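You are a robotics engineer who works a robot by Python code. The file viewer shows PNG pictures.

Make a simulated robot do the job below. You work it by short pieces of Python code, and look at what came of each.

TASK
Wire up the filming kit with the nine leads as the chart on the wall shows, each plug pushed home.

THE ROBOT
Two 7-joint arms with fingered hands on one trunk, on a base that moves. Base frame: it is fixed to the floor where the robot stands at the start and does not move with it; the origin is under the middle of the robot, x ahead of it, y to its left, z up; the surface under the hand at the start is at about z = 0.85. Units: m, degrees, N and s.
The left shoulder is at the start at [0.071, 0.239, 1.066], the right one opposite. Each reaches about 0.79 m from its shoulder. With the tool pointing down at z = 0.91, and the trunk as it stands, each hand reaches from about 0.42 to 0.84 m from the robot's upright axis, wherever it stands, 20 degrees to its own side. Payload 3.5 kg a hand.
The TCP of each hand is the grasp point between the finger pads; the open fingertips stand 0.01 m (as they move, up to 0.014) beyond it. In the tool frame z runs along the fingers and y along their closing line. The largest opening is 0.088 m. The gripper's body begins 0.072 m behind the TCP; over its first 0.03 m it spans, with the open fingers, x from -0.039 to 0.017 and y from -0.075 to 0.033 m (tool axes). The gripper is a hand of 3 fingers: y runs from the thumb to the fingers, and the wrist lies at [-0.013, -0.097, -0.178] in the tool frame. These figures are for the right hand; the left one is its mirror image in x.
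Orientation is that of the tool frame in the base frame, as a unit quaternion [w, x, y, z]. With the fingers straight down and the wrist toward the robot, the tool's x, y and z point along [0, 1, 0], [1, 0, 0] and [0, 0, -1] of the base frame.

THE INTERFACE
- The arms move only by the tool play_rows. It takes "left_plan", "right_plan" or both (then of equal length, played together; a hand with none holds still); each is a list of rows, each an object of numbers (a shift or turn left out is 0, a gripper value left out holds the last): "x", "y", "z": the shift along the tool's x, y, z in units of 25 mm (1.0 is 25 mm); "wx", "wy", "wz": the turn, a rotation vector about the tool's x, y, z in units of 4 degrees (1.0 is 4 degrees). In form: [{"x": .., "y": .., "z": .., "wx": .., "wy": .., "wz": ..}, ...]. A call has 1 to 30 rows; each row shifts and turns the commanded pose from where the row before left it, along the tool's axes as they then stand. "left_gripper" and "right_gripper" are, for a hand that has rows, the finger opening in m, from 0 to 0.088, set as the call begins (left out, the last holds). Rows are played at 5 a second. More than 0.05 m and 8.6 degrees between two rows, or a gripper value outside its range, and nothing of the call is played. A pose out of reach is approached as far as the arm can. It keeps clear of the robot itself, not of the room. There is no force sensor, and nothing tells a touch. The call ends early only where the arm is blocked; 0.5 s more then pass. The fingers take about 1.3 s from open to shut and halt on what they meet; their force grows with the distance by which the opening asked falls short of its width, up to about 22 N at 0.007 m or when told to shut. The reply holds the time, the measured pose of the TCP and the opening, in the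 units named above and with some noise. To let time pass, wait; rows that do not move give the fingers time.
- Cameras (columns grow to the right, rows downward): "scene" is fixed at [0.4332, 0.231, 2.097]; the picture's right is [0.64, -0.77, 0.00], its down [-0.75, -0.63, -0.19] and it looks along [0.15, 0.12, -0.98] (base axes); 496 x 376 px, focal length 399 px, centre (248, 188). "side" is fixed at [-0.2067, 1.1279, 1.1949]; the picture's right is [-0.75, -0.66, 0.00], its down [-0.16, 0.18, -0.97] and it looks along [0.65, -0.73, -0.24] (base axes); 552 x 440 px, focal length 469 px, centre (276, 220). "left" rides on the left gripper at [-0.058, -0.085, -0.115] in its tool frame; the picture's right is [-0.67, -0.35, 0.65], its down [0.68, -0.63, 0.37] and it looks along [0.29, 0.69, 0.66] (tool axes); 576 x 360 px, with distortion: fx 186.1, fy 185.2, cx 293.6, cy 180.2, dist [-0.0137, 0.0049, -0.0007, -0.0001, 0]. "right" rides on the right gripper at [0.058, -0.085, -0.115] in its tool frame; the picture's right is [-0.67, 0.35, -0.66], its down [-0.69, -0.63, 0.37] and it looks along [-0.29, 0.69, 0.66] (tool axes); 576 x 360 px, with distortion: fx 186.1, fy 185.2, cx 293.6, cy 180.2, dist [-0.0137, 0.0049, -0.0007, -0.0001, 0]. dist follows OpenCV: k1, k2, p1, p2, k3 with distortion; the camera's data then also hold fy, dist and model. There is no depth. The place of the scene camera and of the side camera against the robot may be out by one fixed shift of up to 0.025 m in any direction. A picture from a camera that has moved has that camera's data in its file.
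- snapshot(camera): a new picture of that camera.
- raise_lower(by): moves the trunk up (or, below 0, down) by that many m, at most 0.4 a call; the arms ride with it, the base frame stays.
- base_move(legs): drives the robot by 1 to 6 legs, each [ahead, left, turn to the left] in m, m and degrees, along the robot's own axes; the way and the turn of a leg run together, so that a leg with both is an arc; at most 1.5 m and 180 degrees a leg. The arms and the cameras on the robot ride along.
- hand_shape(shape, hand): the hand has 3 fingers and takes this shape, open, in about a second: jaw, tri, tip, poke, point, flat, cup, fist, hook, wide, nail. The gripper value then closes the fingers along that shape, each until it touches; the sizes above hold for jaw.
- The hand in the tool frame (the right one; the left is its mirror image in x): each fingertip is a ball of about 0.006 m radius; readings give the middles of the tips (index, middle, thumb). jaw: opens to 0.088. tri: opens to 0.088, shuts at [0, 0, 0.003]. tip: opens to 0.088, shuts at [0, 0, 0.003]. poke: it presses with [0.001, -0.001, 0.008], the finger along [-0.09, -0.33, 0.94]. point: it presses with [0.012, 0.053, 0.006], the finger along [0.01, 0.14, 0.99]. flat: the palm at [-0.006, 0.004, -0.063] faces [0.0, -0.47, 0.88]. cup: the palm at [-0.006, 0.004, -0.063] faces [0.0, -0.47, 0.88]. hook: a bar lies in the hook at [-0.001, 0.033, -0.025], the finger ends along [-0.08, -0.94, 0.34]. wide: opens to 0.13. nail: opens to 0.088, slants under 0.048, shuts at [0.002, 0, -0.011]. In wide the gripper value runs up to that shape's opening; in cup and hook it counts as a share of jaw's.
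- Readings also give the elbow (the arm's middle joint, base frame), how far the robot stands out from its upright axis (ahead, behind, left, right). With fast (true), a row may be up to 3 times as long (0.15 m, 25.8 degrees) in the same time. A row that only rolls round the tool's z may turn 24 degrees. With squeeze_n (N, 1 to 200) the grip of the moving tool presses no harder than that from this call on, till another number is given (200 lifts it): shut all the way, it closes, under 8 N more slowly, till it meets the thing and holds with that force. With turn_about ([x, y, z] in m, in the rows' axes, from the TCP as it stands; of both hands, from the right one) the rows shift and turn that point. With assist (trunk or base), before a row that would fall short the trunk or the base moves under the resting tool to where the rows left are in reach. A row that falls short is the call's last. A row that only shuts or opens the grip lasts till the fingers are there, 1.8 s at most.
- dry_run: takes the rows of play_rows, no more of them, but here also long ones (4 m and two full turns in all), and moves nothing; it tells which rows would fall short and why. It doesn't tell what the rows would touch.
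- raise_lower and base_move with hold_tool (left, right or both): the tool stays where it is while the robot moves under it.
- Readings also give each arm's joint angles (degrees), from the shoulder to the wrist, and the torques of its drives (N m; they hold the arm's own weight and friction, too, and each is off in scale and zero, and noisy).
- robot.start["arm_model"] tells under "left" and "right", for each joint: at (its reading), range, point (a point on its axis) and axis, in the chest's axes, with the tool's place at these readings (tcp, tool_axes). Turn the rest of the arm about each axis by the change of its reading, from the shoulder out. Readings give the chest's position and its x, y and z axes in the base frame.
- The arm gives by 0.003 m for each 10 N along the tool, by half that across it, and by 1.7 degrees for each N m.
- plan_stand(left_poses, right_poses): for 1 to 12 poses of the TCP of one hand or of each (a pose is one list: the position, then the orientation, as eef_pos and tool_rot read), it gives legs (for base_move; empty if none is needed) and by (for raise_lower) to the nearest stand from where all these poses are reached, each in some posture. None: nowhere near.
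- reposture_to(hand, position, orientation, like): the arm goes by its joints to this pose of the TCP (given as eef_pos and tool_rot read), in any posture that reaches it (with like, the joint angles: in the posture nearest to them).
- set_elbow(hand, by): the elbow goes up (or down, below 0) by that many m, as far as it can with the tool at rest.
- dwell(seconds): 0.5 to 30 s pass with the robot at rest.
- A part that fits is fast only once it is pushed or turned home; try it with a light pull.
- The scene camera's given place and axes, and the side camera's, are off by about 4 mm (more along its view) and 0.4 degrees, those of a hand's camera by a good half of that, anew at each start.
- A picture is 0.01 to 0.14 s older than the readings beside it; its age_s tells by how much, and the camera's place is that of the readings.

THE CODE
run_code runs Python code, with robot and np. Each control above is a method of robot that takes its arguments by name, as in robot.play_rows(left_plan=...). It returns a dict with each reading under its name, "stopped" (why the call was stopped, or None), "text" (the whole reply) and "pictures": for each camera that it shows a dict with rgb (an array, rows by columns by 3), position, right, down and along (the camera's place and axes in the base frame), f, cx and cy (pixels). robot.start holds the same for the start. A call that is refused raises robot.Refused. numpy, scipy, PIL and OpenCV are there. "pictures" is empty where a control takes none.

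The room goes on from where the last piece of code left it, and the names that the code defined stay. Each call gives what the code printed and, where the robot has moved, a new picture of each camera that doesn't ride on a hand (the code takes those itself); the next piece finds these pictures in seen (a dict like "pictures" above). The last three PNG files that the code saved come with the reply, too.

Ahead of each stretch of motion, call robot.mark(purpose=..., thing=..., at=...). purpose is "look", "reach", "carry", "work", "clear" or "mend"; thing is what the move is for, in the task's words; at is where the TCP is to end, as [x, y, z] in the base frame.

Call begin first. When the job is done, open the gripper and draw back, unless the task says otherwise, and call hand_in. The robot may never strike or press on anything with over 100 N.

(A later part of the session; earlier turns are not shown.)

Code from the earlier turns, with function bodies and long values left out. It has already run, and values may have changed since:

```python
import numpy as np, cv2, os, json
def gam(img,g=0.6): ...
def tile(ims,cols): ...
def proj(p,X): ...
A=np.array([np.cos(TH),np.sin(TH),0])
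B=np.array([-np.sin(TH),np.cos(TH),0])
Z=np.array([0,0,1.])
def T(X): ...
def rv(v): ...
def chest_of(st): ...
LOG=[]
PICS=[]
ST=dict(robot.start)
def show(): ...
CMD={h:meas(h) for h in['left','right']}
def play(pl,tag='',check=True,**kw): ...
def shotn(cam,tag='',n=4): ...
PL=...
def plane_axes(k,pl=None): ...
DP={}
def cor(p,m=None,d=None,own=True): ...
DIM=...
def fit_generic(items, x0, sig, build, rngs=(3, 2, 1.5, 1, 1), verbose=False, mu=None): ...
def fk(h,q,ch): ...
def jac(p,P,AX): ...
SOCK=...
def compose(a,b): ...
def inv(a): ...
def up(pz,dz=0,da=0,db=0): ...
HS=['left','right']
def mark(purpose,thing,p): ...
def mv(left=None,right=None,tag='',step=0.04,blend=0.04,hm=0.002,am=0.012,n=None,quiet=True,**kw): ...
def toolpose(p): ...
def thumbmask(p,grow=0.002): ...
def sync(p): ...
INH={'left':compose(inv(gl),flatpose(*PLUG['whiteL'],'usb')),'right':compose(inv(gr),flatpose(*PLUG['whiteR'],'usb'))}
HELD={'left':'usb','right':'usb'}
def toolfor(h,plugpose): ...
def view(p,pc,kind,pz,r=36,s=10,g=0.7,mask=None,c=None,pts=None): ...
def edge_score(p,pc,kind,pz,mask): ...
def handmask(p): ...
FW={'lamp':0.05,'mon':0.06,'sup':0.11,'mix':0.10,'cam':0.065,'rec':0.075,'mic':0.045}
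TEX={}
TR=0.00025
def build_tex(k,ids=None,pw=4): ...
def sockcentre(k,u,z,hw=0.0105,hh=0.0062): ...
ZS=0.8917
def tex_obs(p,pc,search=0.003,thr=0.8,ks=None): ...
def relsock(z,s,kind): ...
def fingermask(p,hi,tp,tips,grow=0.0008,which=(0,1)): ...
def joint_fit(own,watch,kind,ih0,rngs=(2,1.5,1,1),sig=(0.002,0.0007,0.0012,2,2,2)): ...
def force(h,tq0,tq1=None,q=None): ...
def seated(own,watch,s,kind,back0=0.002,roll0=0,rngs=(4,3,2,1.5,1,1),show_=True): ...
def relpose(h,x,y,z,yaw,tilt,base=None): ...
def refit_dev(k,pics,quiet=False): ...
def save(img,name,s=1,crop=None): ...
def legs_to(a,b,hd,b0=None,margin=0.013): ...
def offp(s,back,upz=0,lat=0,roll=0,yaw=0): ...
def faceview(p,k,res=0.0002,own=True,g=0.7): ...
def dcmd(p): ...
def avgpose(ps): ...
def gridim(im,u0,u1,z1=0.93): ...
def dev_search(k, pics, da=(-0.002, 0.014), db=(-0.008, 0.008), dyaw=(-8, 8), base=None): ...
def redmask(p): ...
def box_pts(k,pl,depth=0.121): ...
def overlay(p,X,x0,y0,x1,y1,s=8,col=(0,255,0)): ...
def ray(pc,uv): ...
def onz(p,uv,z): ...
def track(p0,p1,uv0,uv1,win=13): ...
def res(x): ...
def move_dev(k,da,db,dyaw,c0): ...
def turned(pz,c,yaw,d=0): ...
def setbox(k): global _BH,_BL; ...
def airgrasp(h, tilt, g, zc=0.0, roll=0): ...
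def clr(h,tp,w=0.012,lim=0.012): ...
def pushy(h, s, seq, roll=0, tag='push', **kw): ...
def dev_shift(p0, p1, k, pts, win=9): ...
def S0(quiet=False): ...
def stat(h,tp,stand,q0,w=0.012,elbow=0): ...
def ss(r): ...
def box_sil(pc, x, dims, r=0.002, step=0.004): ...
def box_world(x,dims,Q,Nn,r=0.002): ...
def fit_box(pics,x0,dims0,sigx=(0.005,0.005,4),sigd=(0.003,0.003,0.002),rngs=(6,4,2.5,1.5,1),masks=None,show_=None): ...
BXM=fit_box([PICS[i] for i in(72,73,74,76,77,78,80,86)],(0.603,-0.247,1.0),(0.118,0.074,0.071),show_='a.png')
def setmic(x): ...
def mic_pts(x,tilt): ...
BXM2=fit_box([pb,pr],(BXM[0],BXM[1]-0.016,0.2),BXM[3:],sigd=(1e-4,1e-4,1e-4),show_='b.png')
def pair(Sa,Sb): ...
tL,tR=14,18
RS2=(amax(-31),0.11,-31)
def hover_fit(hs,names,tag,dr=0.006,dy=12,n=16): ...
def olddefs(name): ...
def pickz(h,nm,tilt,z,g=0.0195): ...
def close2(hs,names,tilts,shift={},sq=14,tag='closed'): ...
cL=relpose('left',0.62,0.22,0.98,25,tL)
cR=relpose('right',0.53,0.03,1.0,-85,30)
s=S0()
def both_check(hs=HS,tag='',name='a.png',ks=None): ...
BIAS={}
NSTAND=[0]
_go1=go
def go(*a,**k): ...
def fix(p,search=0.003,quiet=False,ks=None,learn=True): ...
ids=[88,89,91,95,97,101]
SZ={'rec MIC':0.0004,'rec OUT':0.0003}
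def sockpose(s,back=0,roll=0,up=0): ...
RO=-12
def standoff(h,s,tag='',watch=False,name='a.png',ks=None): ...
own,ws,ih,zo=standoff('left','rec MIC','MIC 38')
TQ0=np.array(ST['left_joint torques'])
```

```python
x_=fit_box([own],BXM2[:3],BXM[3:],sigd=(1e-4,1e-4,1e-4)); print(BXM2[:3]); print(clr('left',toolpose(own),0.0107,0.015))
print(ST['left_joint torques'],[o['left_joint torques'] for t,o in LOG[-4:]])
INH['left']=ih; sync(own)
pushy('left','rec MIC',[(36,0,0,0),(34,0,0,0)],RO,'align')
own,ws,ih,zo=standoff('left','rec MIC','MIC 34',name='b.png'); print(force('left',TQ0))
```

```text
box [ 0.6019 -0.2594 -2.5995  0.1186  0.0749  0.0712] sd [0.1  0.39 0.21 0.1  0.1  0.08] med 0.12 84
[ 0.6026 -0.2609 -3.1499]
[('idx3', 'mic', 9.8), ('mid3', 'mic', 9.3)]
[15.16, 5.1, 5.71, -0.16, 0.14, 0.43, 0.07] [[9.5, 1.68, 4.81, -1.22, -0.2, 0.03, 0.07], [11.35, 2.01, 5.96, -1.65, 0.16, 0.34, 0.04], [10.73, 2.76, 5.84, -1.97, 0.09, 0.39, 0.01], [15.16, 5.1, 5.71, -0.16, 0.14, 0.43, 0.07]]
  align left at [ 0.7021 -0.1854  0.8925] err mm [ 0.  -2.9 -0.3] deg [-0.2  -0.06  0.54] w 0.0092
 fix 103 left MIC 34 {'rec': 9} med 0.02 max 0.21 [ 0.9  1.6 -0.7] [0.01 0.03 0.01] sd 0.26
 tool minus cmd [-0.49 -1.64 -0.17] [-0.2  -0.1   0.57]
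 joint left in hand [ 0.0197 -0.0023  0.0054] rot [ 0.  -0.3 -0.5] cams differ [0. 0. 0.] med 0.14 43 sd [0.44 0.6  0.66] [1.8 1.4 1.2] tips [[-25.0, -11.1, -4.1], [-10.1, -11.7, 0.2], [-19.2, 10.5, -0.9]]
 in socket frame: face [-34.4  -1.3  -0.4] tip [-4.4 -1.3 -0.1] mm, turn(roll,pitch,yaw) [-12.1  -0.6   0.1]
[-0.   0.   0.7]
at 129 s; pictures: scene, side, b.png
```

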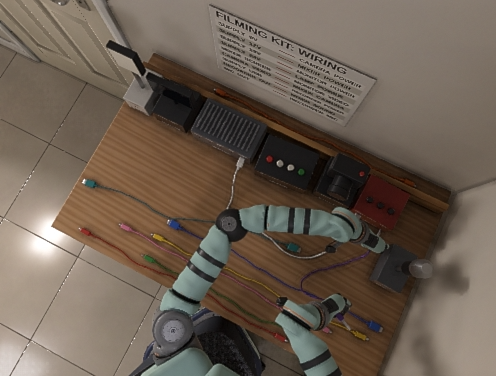

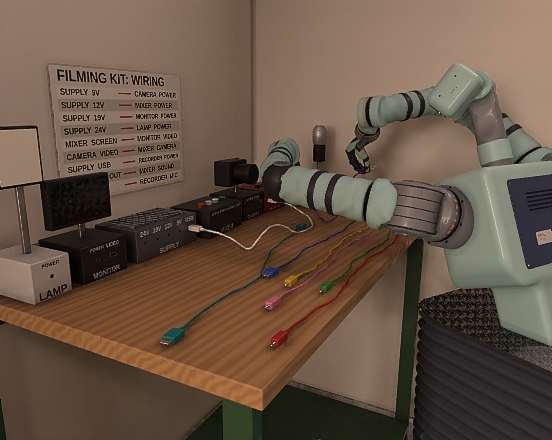

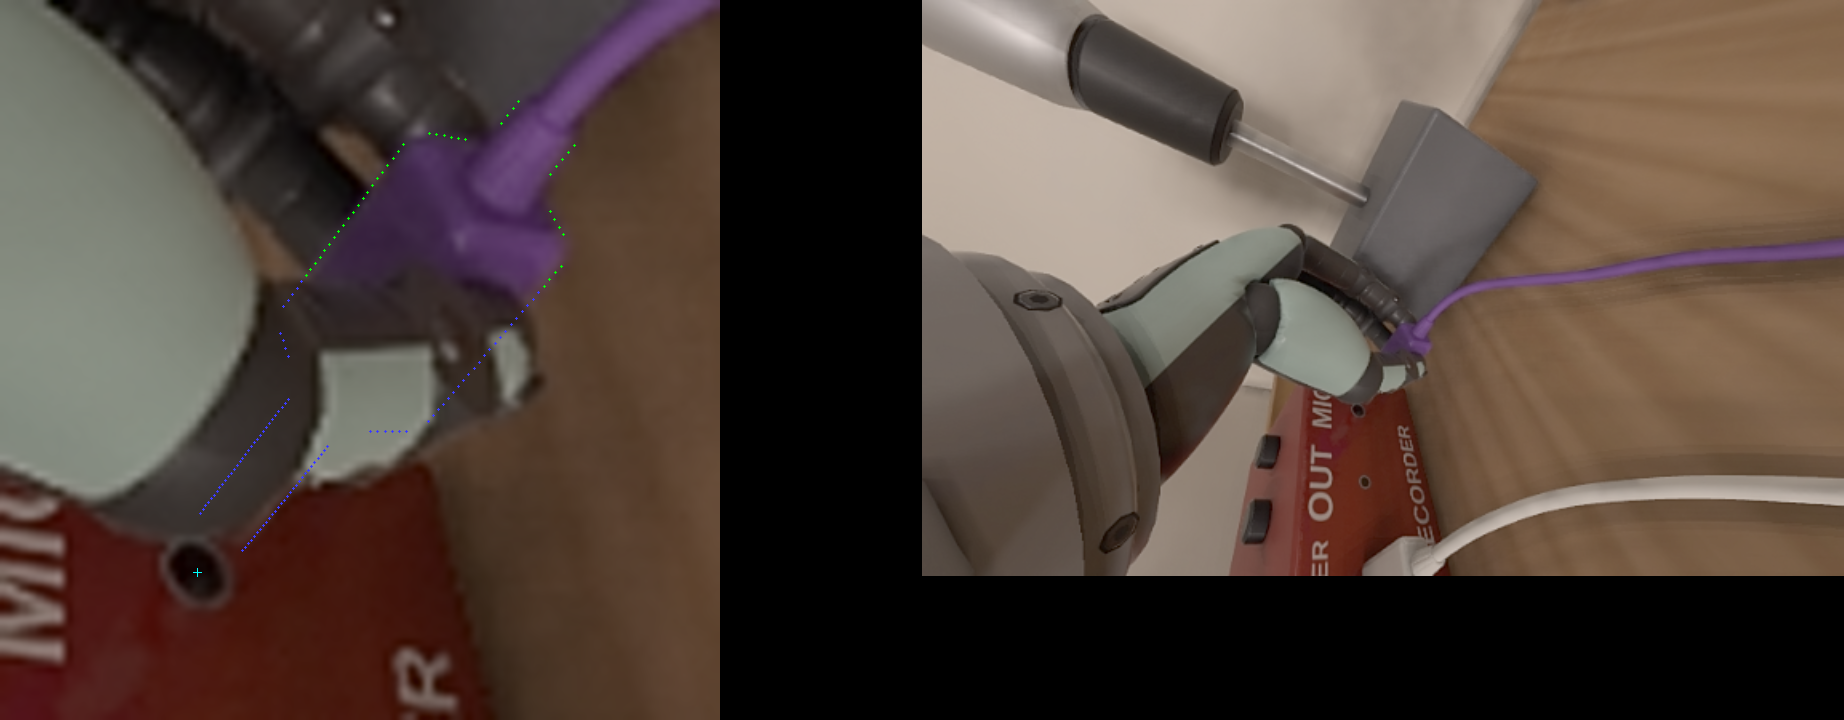

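```python
INH['left']=avgpose([INH['left'],ih])
mark('work','purple lead: push plug home in RECORDER MIC',toolfor('left',sockpose('rec MIC',0,RO))[0])
pushy('left','rec MIC',[(32.5,0.65,0,0),(31.2,0.65,0,0)],RO,'creep')
own,ws,ih,zo=standoff('left','rec MIC','MIC 31',name='a.png'); print(force('left',TQ0))
for t,o in LOG[-3:]: print(o['left_joint angles'],o['left_joint torques'])
q=np.array(ST['left_joint angles']); x,R,P,AX=fk('left',q,chest_of(ST)); J=jac(x,P,AX)
for nm,d in(('a',A),('b',B),('z',Z)): print(nm,np.round(np.degrees(np.linalg.pinv(J)@np.r_[d*0.001,0,0,0]),3))
```

```text
creep left at [ 0.7047 -0.1859  0.8921] err mm [-0.2 -3.8 -0.9] deg [-0.19 -0.28  0.32] w 0.0093
 fix 104 left MIC 31 {'rec': 9} med 0.04 max 0.14 [ 0.5  2.2 -0.6] [0.03 0.03 0.01] sd 0.26
 tool minus cmd [ 0.27 -2.03 -1.06] [-0.21 -0.32  0.3 ]
 joint left in hand [ 0.0196 -0.0022  0.0054] rot [-0.1 -0.1 -0.2] cams differ [0. 0. 0.] med 0.13 44 sd [0.44 0.6  0.66] [1.8 1.4 1.2] tips [[-24.9, -11.0, -4.1], [-10.0, -11.6, 0.2], [-19.2, 10.6, -0.8]]
 in socket frame: face [-30.9  -1.3  -1.2] tip [-0.9 -1.2 -0.9] mm, turn(roll,pitch,yaw) [-12.3  -0.5   0. ]
[-0.  -0.6  0.3]
[105.4, 56.3, -66.8, 70.9, 118.3, -55.5, -16.9] [15.16, 5.1, 5.71, -0.16, 0.14, 0.43, 0.07]
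[105.8, 55.4, -67.3, 70.1, 116.6, -54.5, -15.9] [15.83, 5.14, 5.94, 0.01, 0.08, 0.49, 0.08]
[105.6, 55.0, -66.9, 69.0, 117.0, -54.8, -16.8] [15.67, 4.75, 5.89, 0.06, 0.09, 0.5, 0.08]
a [-0.015 -0.114  0.079 -0.334  0.161 -0.113 -0.266]
b [-0.062  0.193  0.017  0.218  0.014  0.015  0.022]
z [ 0.102  0.005  0.015 -0.047  0.077 -0.121  0.039]
at 129 s; pictures: scene, side, a.png
```

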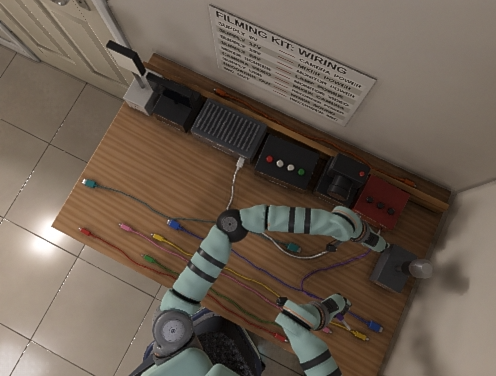

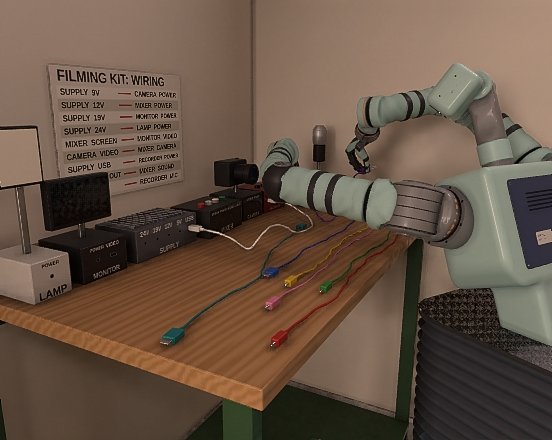

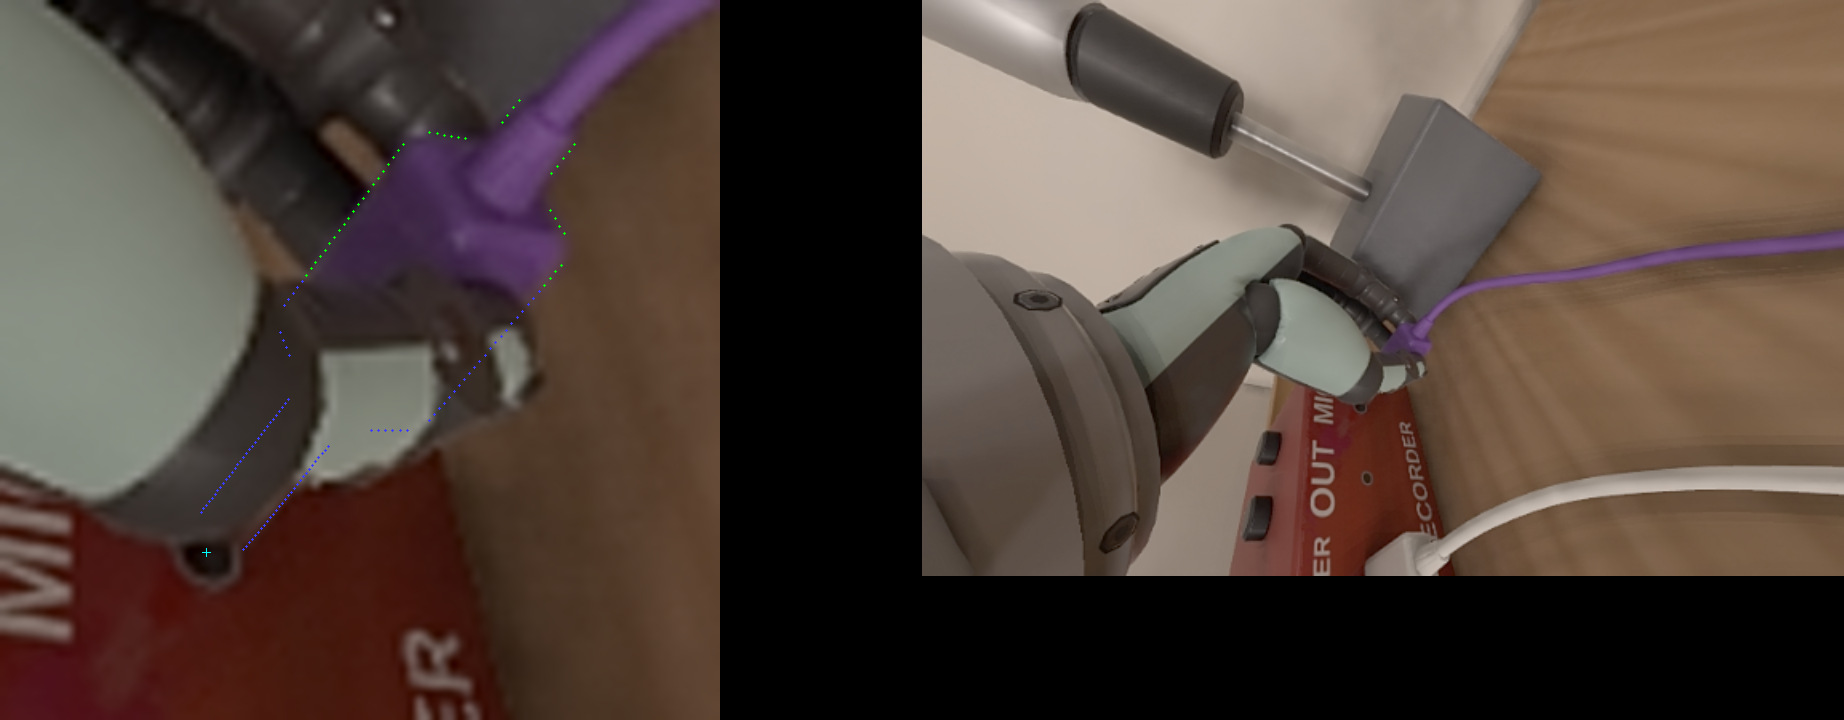

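```python
INH['left']=avgpose([INH['left'],ih]); sync(own)
pushy('left','rec MIC',[(31,0.1,-0.1,0),(29,0.1,-0.1,0),(26,0.1,-0.1,0),(22,0.2,-0.1,0)],RO,'feed')
own,ws,ih,zo=standoff('left','rec MIC','MIC 22',name='b.png'); print(force('left',TQ0))
```

```text
feed left at [ 0.7135 -0.1845  0.8945] err mm [-0.6 -1.4  1.5] deg [ 0.16 -0.07  0.1 ] w 0.0099
 fix 105 left MIC 22 {'rec': 7} med 0.06 max 0.18 [-0.1  1.7  0.8] [ 0.    0.01 -0.01] sd 0.28
 tool minus cmd [-0.16 -0.1   0.71] [ 0.16 -0.15  0.18]
 joint left in hand [ 0.0191 -0.0021  0.0056] rot [0.1 0.2 0.5] cams differ [0. 0. 0.] med 0.12 45 sd [0.44 0.6  0.66] [1.8 1.4 1.2] tips [[-24.6, -10.7, -3.9], [-11.5, -10.8, -0.2], [-19.1, 10.4, -0.7]]
 in socket frame: face [-22.6   0.    0.3] tip [7.4 0.4 0.3] mm, turn(roll,pitch,yaw) [-11.7   0.1   0.6]
[-0.4  0.3  0.8]
at 131 s; pictures: scene, side, b.png
```

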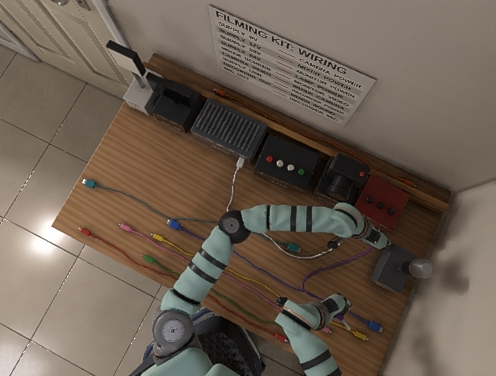

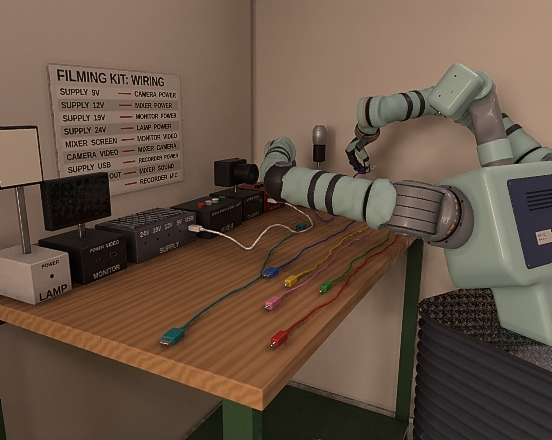

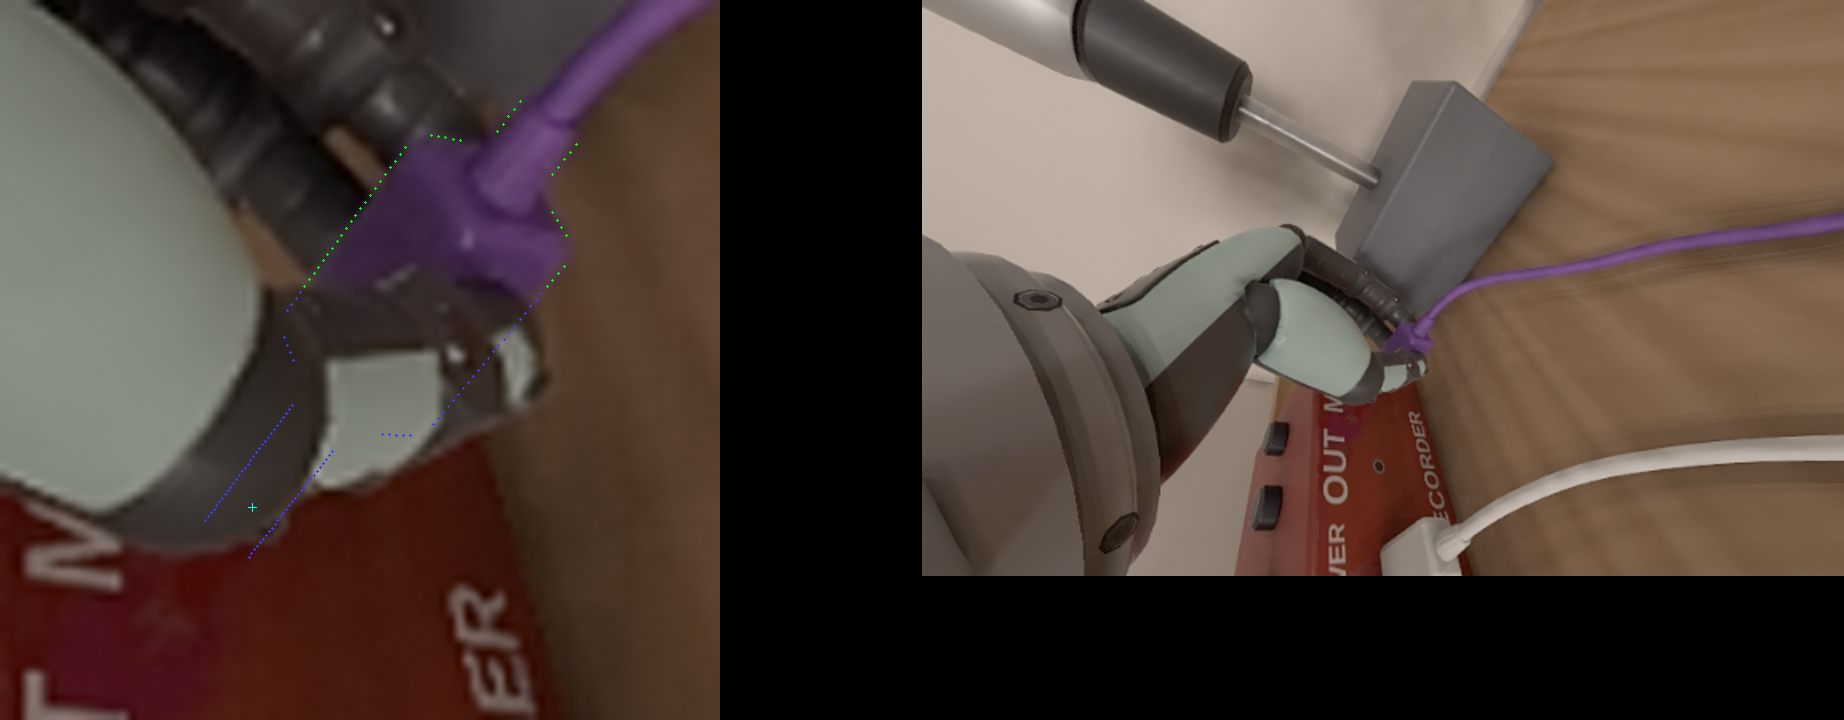

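```python
def pushr(h,s,seq,tag='push',**kw):
    # seq: (back, lateral, up) in mm, yaw and roll in degrees
    return play({h:[toolfor(h,offp(s,b/1000,u/1000,l/1000,r,y)) for b,l,u,y,r in seq]},tag,**kw)
print(clr('left',toolfor('left',offp('rec MIC',-0.006,0,0,-6,-2)),0.01,0.02))
pushr('left','rec MIC',[(17,0.2,-0.3,0,-10.5),(11,0.2,-0.3,0,-8.5),(6,0.2,-0.3,0,-7),(2,0.7,-0.3,-0.6,-6),(-2,1.4,-0.3,-1.3,-6),(-5,2,-0.3,-1.8,-6)])
def state(h,s,tag='',back0=0.002,roll0=0,name='a.png',ks=None,devfit=False):
    print('force',force(h,TQ0),'w',ST[h+'_width']); own=fix(shotn(h,tag,6),ks=ks); dcmd(own); kind=HELD[h] or KINDS[s]
    tp=toolpose(own); z,rel=seated(own,[],s,kind,back0,roll0,show_=False); tips=np.array([(tp[0]+tp[1]@np.array(t)-z[0])@z[1] for t in ST[h+'_fingertips']]); print('  tips',np.round(tips*1000,1).tolist())
    save(np.hstack([view(own,cor(own),kind,z,45,6,mask=thumbmask(own,0.001),pts=[sockpose(s)[0]]),cv2.resize(gam(own),None,fx=1.5,fy=1.5)]),name); return own,z,rel
KINDS={s:('usb' if s in('sup USB','rec POWER') else 'big' if s in('rec MIC','mic OUT') else 'mini' if s in('rec OUT','mix SOUND') else 'hdmi' if s in('mon VIDEO','mix SCREEN','mix CAMERA','cam VIDEO') else 'dc') for s in SOCK}
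own,z,rel=state('left','rec MIC','MIC pushed',0.001,-6)
```

```text
[('idx', 'rec', 16.7), ('mid', 'rec', 3.2), ('thb', 'rec', 9.0), ('idx2', 'mic', 13.8), ('mid2', 'rec', 3.4), ('idx3', 'mic', 1.0), ('mid3', 'rec', 5.0), ('thb2', 'rec', 9.7), ('thb3', 'rec', 11.4), ('thb4', 'rec', 19.6)]
  push left at [ 0.734  -0.187   0.8964] err mm [-7.1 -4.4  3.8] deg [-0.04  0.31 -0.37] w 0.0108
force [10.   4.2  2.3] w 0.0108
 fix 106 left MIC pushed {'rec': 5} med 0.25 max 0.45 [-2.5  3.5 -0.8] [ 0.05  0.1  -0.01] sd 0.38
 tool minus cmd [-7.66 -1.36  1.52] [-0.03  0.52 -0.42]
 in socket frame: face [ 0.5 -0.1  0.1] tip [30.5  0.1 -0.3] mm, turn(roll,pitch,yaw) [-5.8  0.7  0.3]
  med 0.19 27 sd 1.37
  tips [[-29.3, -11.2, -3.4], [-15.4, -10.5, 0.5], [-25.9, 11.0, -0.7]]
at 132 s; pictures: scene, side, a.png
```

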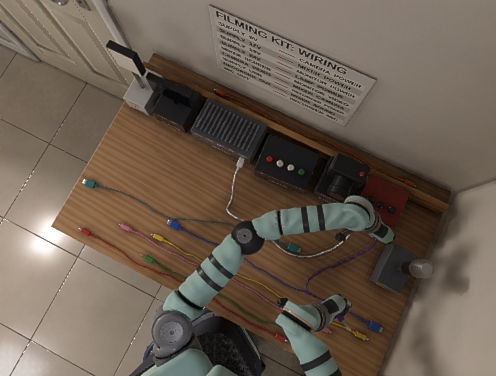

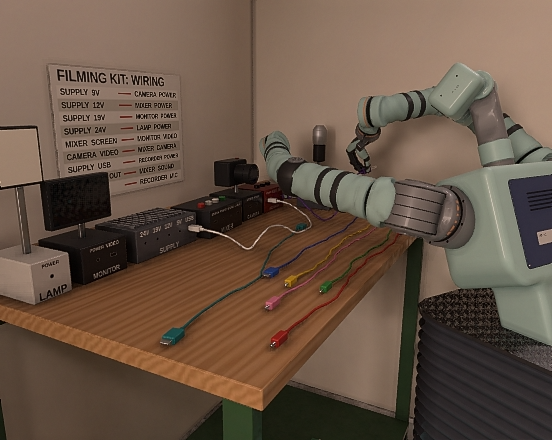

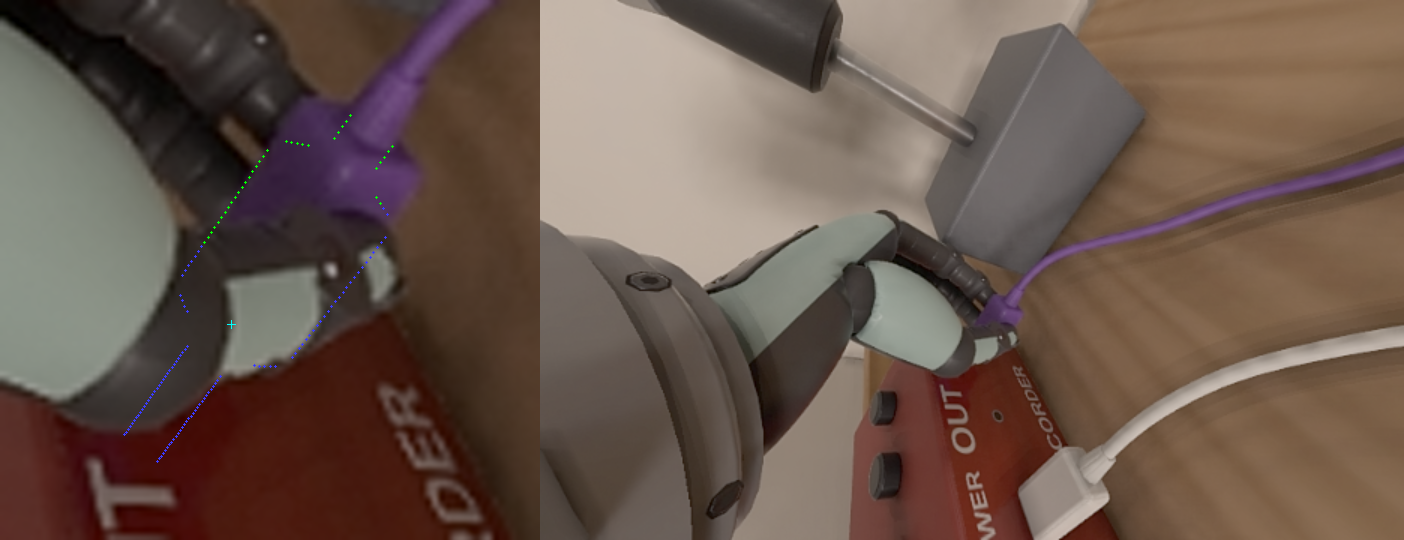

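```python
def fix_dev(p,k,sd=(0.004,0.003,2.0),search=0.006,apply=True,others=True):
    # camera pose and the slide of device k together
    key=p.setdefault('stand',(NSTAND[0],p['cam'])); mu3,Cb=BIAS.get(key,(np.zeros(3),np.diag([0.0012,0.0012,0.0005])**2))
    mu=np.r_[mu3,np.zeros(6)]; C=np.zeros((9,9)); C[:3,:3]=Cb+np.eye(3)*0.0006**2; C[3:6,3:6]=np.eye(3)*0.07**2; C[6:,6:]=np.diag(sd)**2; Pi=np.linalg.inv(C); sg=np.sqrt(np.diag(C)); x=mu.copy(); O0=list(PL[k])
    pl=lambda x:[O0[0]+x[6],O0[1]+x[8],O0[2]+x[7]]
    for sr_ in(search,0.003,0.0015):
        PL[k]=pl(x); obs=tex_obs(p,cor(p,d=x[:6]),sr_,ks=None if others else [k]); O,U,N=plane_axes(k)
        if not obs: PL[k]=O0; print(' no labels'); return None
        X=np.array([o[1] for o in obs]); uv=np.array([o[2] for o in obs]); me=np.array([o[0]==k for o in obs]); uu=(X-O)@U
        def f(x):
            O,U,N=plane_axes(k,pl(x)); Y=X.copy(); Y[me]=O+uu[me,None]*U+X[me,2:]*Z; return (proj(cor(p,d=x[:6]),Y)-uv).ravel()/0.12
        for it in range(5):
            r=f(x); J=np.array([(f(x+np.eye(9)[a]*sg[a]*1e-2)-r)/(sg[a]*1e-2) for a in range(9)]).T; e=np.repeat(np.linalg.norm(r.reshape(-1,2),axis=1),2); w=1/(1+(e/(20 if it==0 else 2.5))**2)
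            Hs=J.T@(J*w[:,None])+Pi; x=x-np.linalg.solve(Hs,J.T@(w*r)+Pi@(x-mu))
    s_=np.sqrt(np.diag(np.linalg.inv(Hs))); DP[p['id']]=x[:6].copy(); PL[k]=pl(x) if apply else O0
    print(' dev',k,'n',int(me.sum()),len(me),'slide a,b mm',np.round(x[6:8]*1000,1),'yaw %.2f'%x[8],'sd',np.round(s_[6:8]*1000,1),'%.2f'%s_[8],'med %.2f'%(np.median(np.linalg.norm(f(x).reshape(-1,2),axis=1))*0.12),'cam',np.round(T(x[:3])*1000,1))
    return x
def seat_fit(own,s,kind,backs=(0,0.002,0.004,0.006,0.008,0.010,0.013),roll0=0,watch=()):
    best=[]; tl=DIM[kind]['tl']; items=[(own,cor(own),0,thumbmask(own,0.001))]+[(w,cor(w),0,handmask(w)|fingermask(w,own['cam'],toolpose(own),own['st'][own['cam']+'_fingertips'])) for w in watch]
    for b0 in backs:
        z0=sockpose(s,b0,roll0)
        def bld(x,key):
            R=z0[1]@rv(x[3:6]); dep=max(tl-b0+x[0],0)/2; return (kind,z0[0]+z0[1]@(x[:3]+[dep,0,0])-R[:,0]*dep,R,None)
        try: x,sd,med,n=fit_generic(items,np.zeros(6),[0.003,0.0004,0.0004,5,3,3],bld,(3,2,1.5,1,1))
        except Exception: continue
        z=bld(x,0)[1:3]; best.append((edge_score(own,items[0][1],kind,z,items[0][3]),z,sd[0],med,n))
    best.sort(key=lambda t:-t[0]); sc,z,sd,med,n=best[0]; rel=relsock(z,s,kind); print('  score %.3f med %.2f n %d sd %.2f'%(sc,med,n,sd*1000)); return z,rel
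def state(h,s,tag='',roll0=0,name='a.png',dev=False,pic=None,ks=None):
    print('force',force(h,TQ0),'w',ST[h+'_width']); own=pic or shotn(h,tag,6); kind=KINDS[s]
    if dev: fix_dev(own,SOCK[s][0])
    else: fix(own,ks=ks)
    dcmd(own); tp=toolpose(own); z,rel=seat_fit(own,s,kind,roll0=roll0); tips=np.array([(tp[0]+tp[1]@np.array(t)-z[0])@z[1] for t in ST[h+'_fingertips']]); print('  tips',np.round(tips*1000,1).tolist())
    save(np.hstack([view(own,cor(own),kind,z,45,6,mask=thumbmask(own,0.001),pts=[sockpose(s)[0]]),cv2.resize(gam(own),None,fx=1.5,fy=1.5)]),name); return own,z,rel
key=PICS[106]['stand']; BIAS[key]=(np.mean([DP[i][:3] for i in(102,103,104,105)],0),np.eye(3)*0.0004**2)
PLrec0=list(PL['rec'])
own,z,rel=state('left','rec MIC',roll0=-6,dev=True,pic=PICS[106],name='b.png')
```

```text
force [10.   4.2  2.3] w 0.0108
 dev rec n 6 6 slide a,b mm [ 4.1 -2.2] yaw 2.52 sd [0.8 0.7] 0.50 med 0.05 cam [ 0.5  2.  -0.2]
 tool minus cmd [-4.5  -2.99  2.32] [-0.09  0.44 -0.41]
 in socket frame: face [-9.9  0.3  0.3] tip [20.  -0.5 -0.4] mm, turn(roll,pitch,yaw) [-7.3  1.5 -1.4]
  score 0.349 med 0.14 n 50 sd 0.52
  tips [[-21.7, -10.3, -3.2], [-7.9, -9.9, 0.8], [-18.0, 11.8, 0.1]]
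at 132 s; pictures: b.png
```

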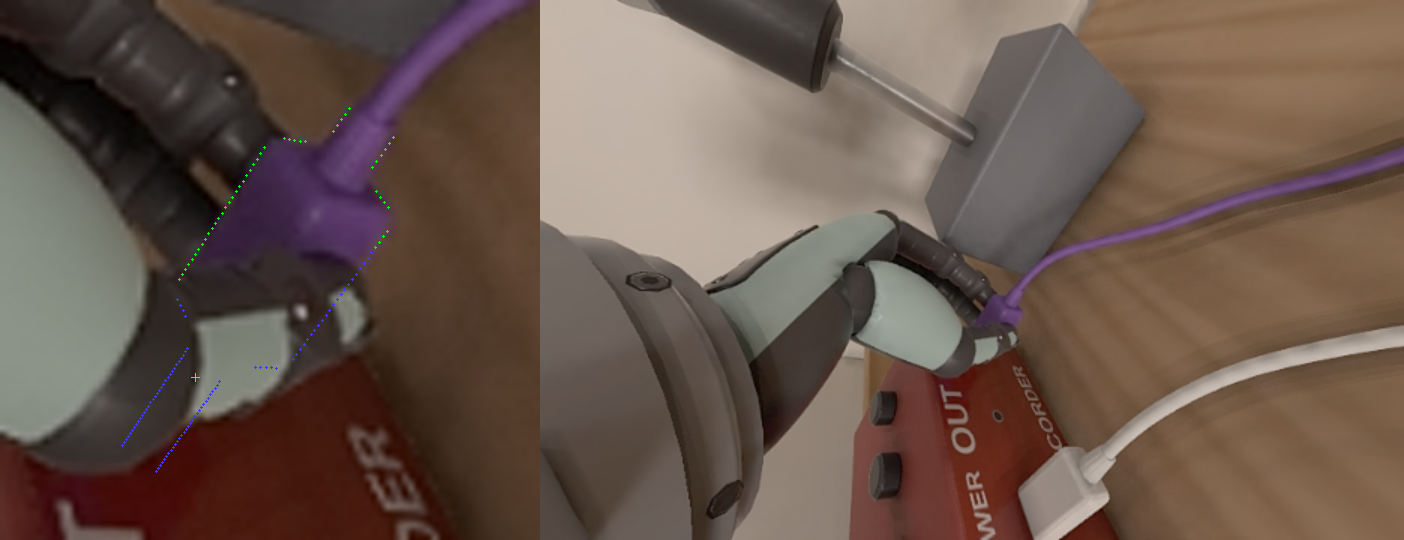

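```python
setbox('rec')
def rebase(h,s,rel):
    # take the plug's measured place in the socket as the zero of later pushes (present give included)
    INH[h]=compose(inv(CMD[h]),compose(sockpose(s),(np.array([rel[0][0],0,0]),rel[1])))
    return -rel[0][0]*1000
b0=rebase('left','rec MIC',rel)
print(clr('left',compose(offp('rec MIC',0,0,0,-7),compose(inv(z),toolpose(own))),0.01,0.02))
pushr('left','rec MIC',[(7.5,-0.8,-0.6,-0.5,-7.3),(4.5,-0.8,-1,-0.5,-7.3),(1,-0.6,-1,-0.5,-7.3),(-2,-0.3,-1,-0.7,-7.3)],squeeze_n=18,left_gripper=0.0)
own,z,rel=state('left','rec MIC','MIC pushed',-7,dev=True)
```

```text
[('idx', 'rec', 16.2), ('mid', 'rec', 2.6), ('thb', 'rec', 8.9), ('idx2', 'mic', 14.2), ('mid2', 'rec', 2.9), ('idx3', 'mic', 0.6), ('mid3', 'rec', 4.5), ('thb2', 'rec', 10.1), ('thb3', 'rec', 12.4)]
  push left at [ 0.7474 -0.1892  0.8935] err mm [-5.7 -5.9  2.2] deg [-0.01  0.12 -0.21] w 0.01
force [12.9  1.6 -0.1] w 0.01
 dev rec n 5 5 slide a,b mm [-1.7 -0.8] yaw 0.90 sd [0.8 0.7] 0.29 med 0.07 cam [ 0.7  1.9 -0.3]
 tool minus cmd [-6.34 -3.53  2.63] [ 0.11  0.11 -0.1 ]
 in socket frame: face [-0.5  0.6  0.2] tip [29.5 -0.5 -0.2] mm, turn(roll,pitch,yaw) [-6.8  0.9 -1.9]
  score 0.361 med 0.08 n 52 sd 0.52
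  tips [[-17.0, -10.2, -2.3], [-6.0, -10.6, 0.1], [-16.4, 11.5, -0.7]]
at 133 s; pictures: scene, side, a.png
```

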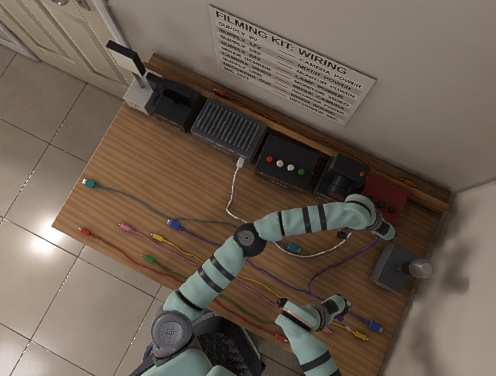

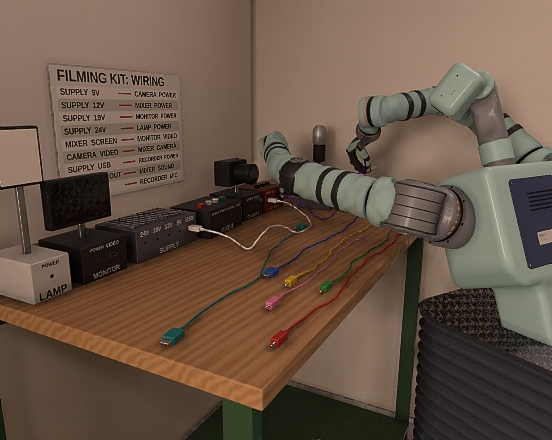

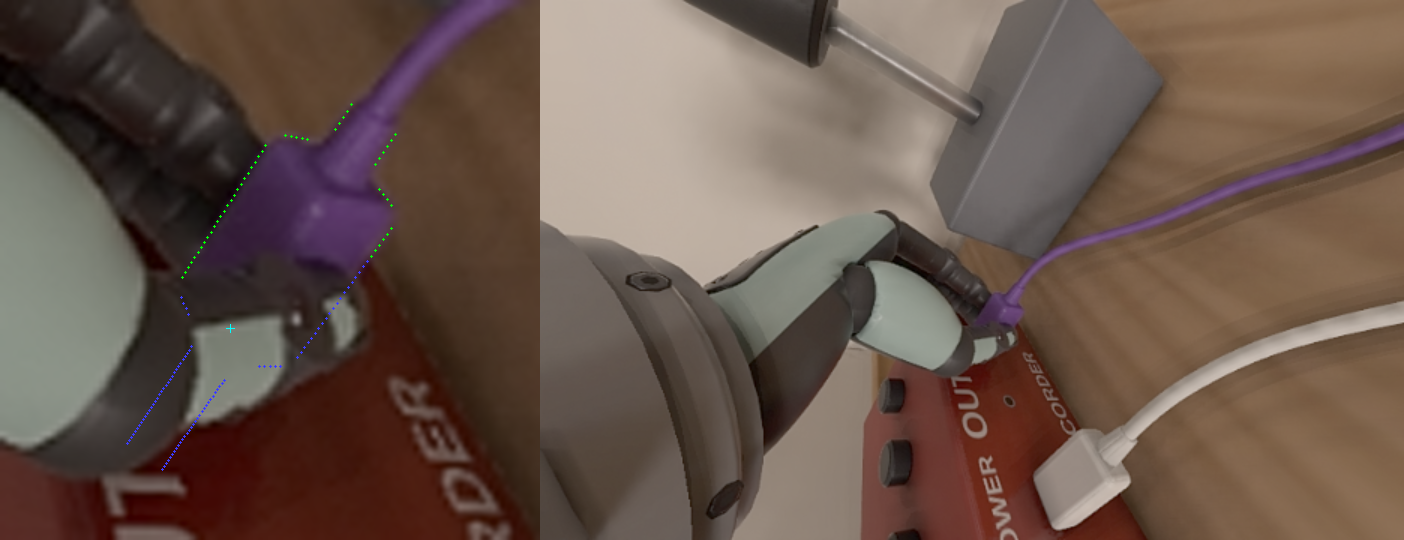

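```python
seat_fit(own,'rec POWER','usb',(0,0.002))
N=plane_axes('rec')[2]; U=plane_axes('rec')[1]; c0_=CMD['left']
def rel_rows(h,seq,k,tag,**kw):
    # seq of (along, lateral, up) in mm from the commanded pose, in the device's axes
    O,U,N=plane_axes(k); p,R=CMD[h]; return play({h:[(p+(N*a+U*l+Z*u)/1000,R) for a,l,u in seq]},tag,**kw)
rel_rows('left',[(-4,-1.2,0.8),(-8,-2.4,1.6)],'rec','ease'); print(force('left',TQ0))
rel_rows('left',[(0,0,0),(-3,-0.3,0),(-6,-0.6,0),(-9,-0.8,0)],'rec','light pull',squeeze_n=3,left_gripper=0.0)
own,z,rel=state('left','rec MIC','MIC pulled',-7,dev=True,name='b.png'); print(ST['right_width'])
```

```text
in socket frame: face [-1.7  0.3 -0.1] tip [ 7.2  0.2 -0.7] mm, turn(roll,pitch,yaw) [-0.5  3.6 -0.9]
  score 0.358 med 0.20 n 99 sd 0.28
  ease left at [ 0.7447 -0.1878  0.8936] err mm [-0.3 -2.2  0.7] deg [-0.05  0.27  0.24] w 0.0098
[0.9 1.7 1.5]
  light pull left at [ 0.7374 -0.1888  0.8942] err mm [ 1.4 -2.4  1.3] deg [0.04 0.   0.16] w 0.0108
force [-4.3  3.4  0.1] w 0.0108
 dev rec n 6 6 slide a,b mm [1.3 0.4] yaw -0.15 sd [0.8 0.7] 0.51 med 0.07 cam [0.6 1.8 0.4]
 tool minus cmd [0.72 0.32 0.41] [-0.    0.02  0.14]
 in socket frame: face [-0.8  0.6  0.3] tip [29.1 -0.7 -0. ] mm, turn(roll,pitch,yaw) [-4.6  0.7 -2.4]
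  score 0.358 med 0.12 n 42 sd 0.67
  tips [[-29.0, -11.4, -4.4], [-15.5, -11.6, -0.8], [-20.9, 12.4, -0.6]]
0.0074
at 135 s; pictures: scene, side, b.png
```

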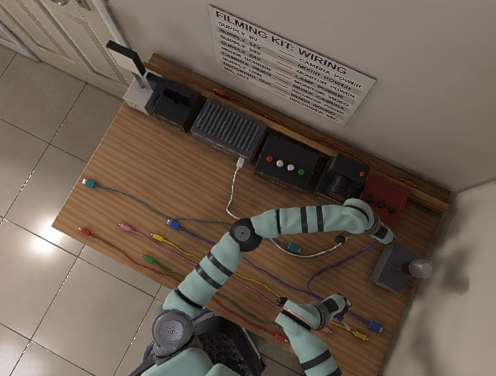

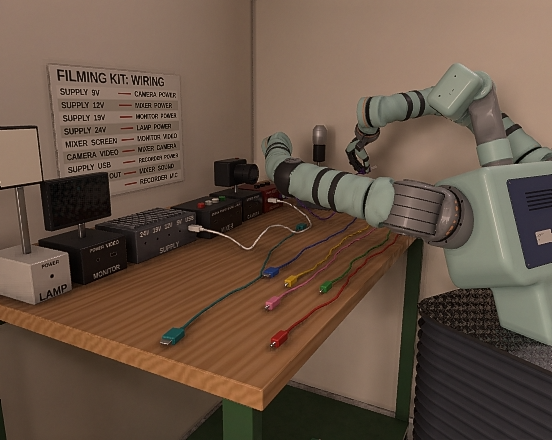

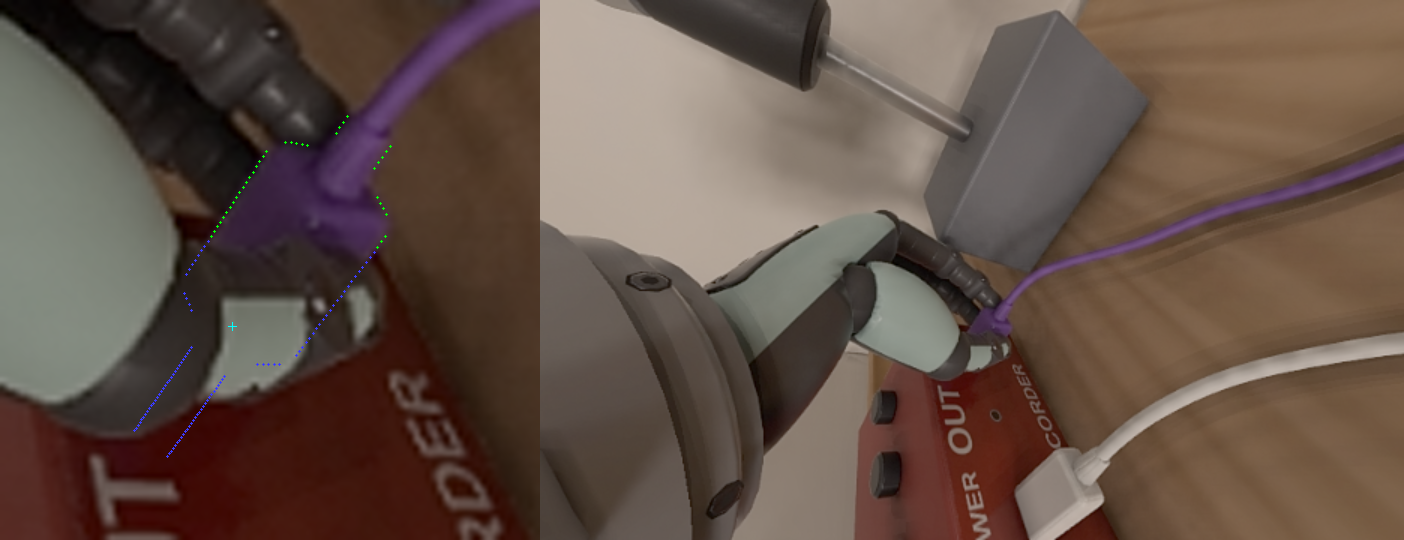

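```python
rel_rows('left',[(4,0,-0.3)],'rec','press')
rel_rows('left',[(0,0,0),(4,1,-0.7),(8,2.2,-1.5),(11,3,-2.1)],'rec','press',squeeze_n=17,left_gripper=0.0)
own,z,rel=state('left','rec MIC','MIC pressed',-6,dev=True,name='a.png'); seat_fit(own,'rec POWER','usb',(0,0.002))
pr=fix(shotn('right','wait',5),quiet=True,learn=False); ih,zo,zw,ms=joint_fit(pr,[],'big',INH['right'],(4,3,2,1.5,1,1)); print(ST['right_width'])
save(np.hstack([view(pr,cor(pr),'big',zo,45,6,mask=ms[0]),cv2.resize(gam(pr),None,fx=1.5,fy=1.5)]),'b.png')
```

```text
press left at [ 0.7387 -0.1887  0.8938] err mm [-1.3 -2.3  1.2] deg [-0.02  0.25  0.01] w 0.0099
  press left at [ 0.7445 -0.1895  0.8937] err mm [-6.5 -6.   3.2] deg [ 0.14  0.33 -0.2 ] w 0.0095
force [14.1  3.3 -1.5] w 0.0095
 dev rec n 5 5 slide a,b mm [-0.9 -1.2] yaw 0.06 sd [0.8 0.7] 0.29 med 0.05 cam [ 0.7  1.9 -0.5]
 tool minus cmd [-7.28 -3.95  2.93] [ 0.02  0.27 -0.17]
 in socket frame: face [-0.1  0.1 -0. ] tip [29.9 -0.3  0.3] mm, turn(roll,pitch,yaw) [-3.8 -0.6 -0.9]
  score 0.336 med 0.11 n 49 sd 0.57
  tips [[-25.0, -9.8, -2.4], [-9.6, -10.6, 0.3], [-20.0, 12.0, -1.9]]
 in socket frame: face [-1.7  0.3 -0.2] tip [ 7.1  0.2 -0.7] mm, turn(roll,pitch,yaw) [-0.4  3.5 -0.8]
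  score 0.357 med 0.18 n 99 sd 0.29
 joint right in hand [-0.0195 -0.0001  0.0089] rot [-0.3 -0.1 -1.5] cams differ [0. 0. 0.] med 0.17 44 sd [0.45 0.55 0.63] [1.8 1.4 1.2] tips [[-25.3, 10.2, -2.3], [-11.2, 11.0, 1.9], [-19.4, -12.7, -0.7]]
0.0074
at 137 s; pictures: scene, side, a.png, b.png
```

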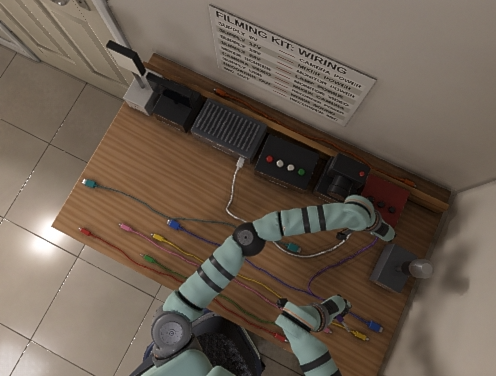

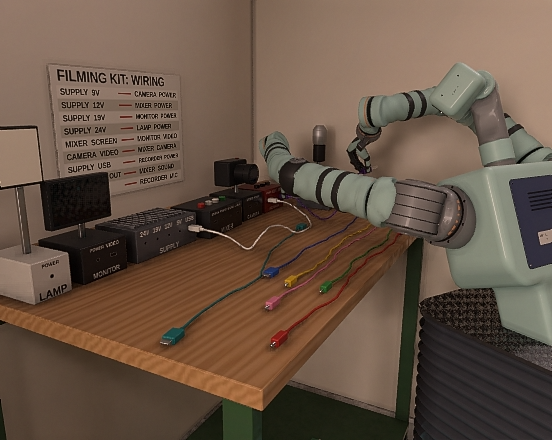

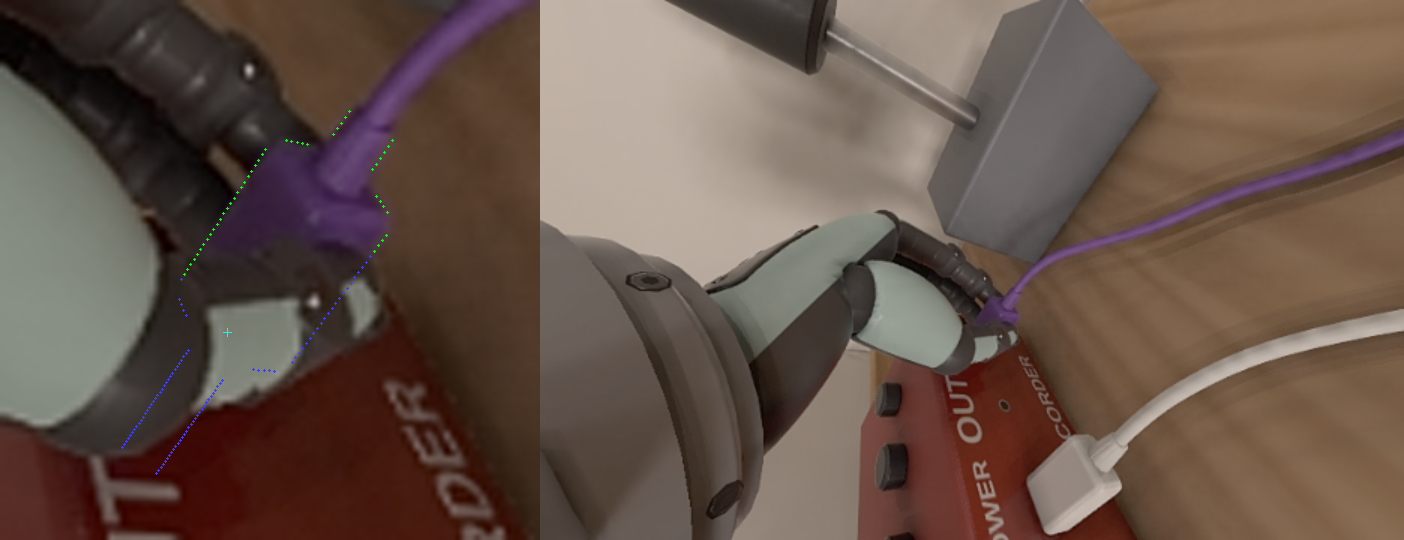

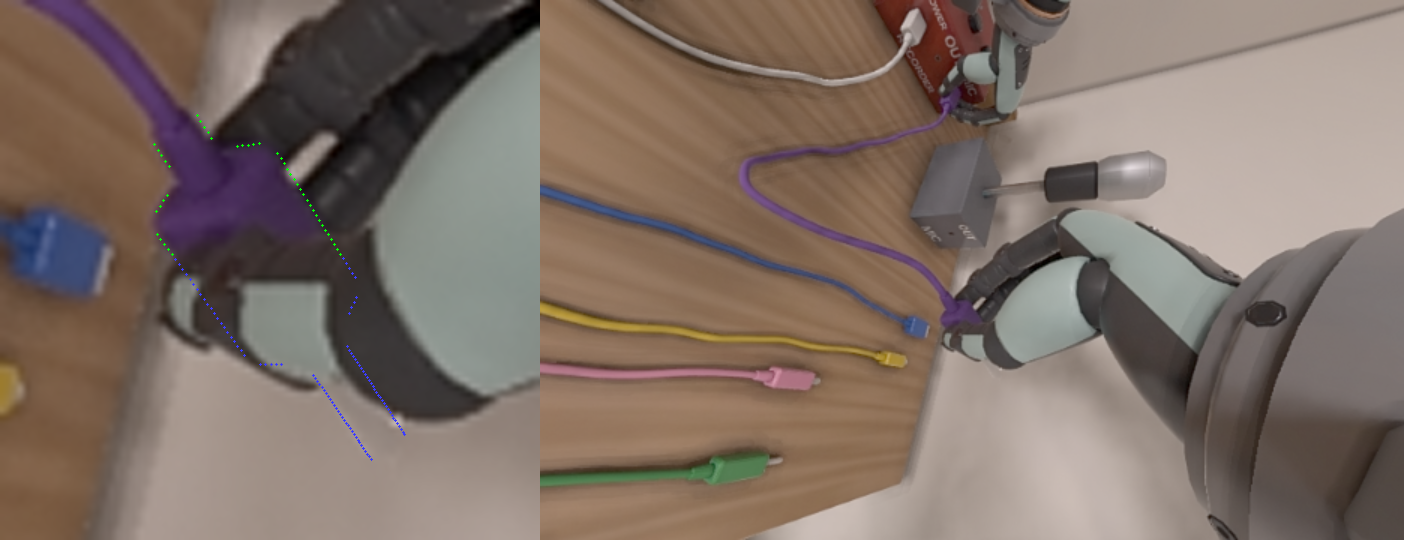

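```python
def seat_multi(pics,s,kind,back0=0.0005,roll0=0,sig=(0.003,0.0003,0.0003,3,2,2),name='a.png',masks=None,r=30):
    items=[(p,cor(p),0,handmask(p) if masks is None or masks[i] is None else masks[i]) for i,p in enumerate(pics)]; z0=sockpose(s,back0,roll0); dep=DIM[kind]['tl']/2
    def bld(x,key):
        R=z0[1]@rv(x[3:6]); return (kind,z0[0]+z0[1]@(x[:3]+[dep,0,0])-R[:,0]*dep,R,dict(DIM[kind],tl=0.0031))
    x,sd,med,n=fit_generic(items,np.zeros(6),list(sig),bld,(3,2,1.5,1,1)); z=bld(x,0)[1:3]; rel=relsock(z,s,kind); print('  med %.2f n %d sd %.2f'%(med,n,sd[0]*1000))
    if name:
        ims=[]
        for p,pc,_,m in items:
            rr=int(np.clip(0.032/np.linalg.norm(z[0]-pc['position'])*186*1.2,14,60)); ims.append(view(p,pc,kind,z,rr,int(240/rr),mask=m))
        save(tile(ims,3),name)
    return z,rel
PLrec1=list(PL['rec']); PL['rec']=PLrec0
for ids in([88],[97],[101],[103],[88,95,97,101,103,104]): seat_multi([PICS[i] for i in ids],'rec POWER','usb')
PL['rec']=PLrec1
seat_multi([PICS[i] for i in (94,96)],'sup USB','usb',name=None)
```

```text
in socket frame: face [ 1.   0.1 -0.1] tip [9.9 0.2 0.3] mm, turn(roll,pitch,yaw) [-1.4 -2.7  1.2]
  med 0.15 n 49 sd 0.91
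 in socket frame: face [1.9 0.1 0. ] tip [10.8  0.2  0.3] mm, turn(roll,pitch,yaw) [-8.3 -1.7  0.6]
  med 0.25 n 82 sd 1.16
 in socket frame: face [-1.5  0.4 -0.1] tip [7.4 0.4 0.1] mm, turn(roll,pitch,yaw) [ 2.6 -1.3  0.4]
  med 0.35 n 75 sd 1.12
 in socket frame: face [-0.7  0.2 -0.1] tip [ 8.2  0.2 -0. ] mm, turn(roll,pitch,yaw) [ 0.  -0.5  0. ]
  med 0.06 n 36 sd 0.91
 in socket frame: face [0.  0.3 0.3] tip [8.9 0.5 0.8] mm, turn(roll,pitch,yaw) [-2.3 -2.8  0.9]
  med 0.31 n 349 sd 0.29
 in socket frame: face [-0.1  0.1  0.2] tip [8.8 0.5 0.4] mm, turn(roll,pitch,yaw) [-0.9 -1.5  2.2]
  med 0.11 n 170 sd 1.03
at 137 s; pictures: a.png
```

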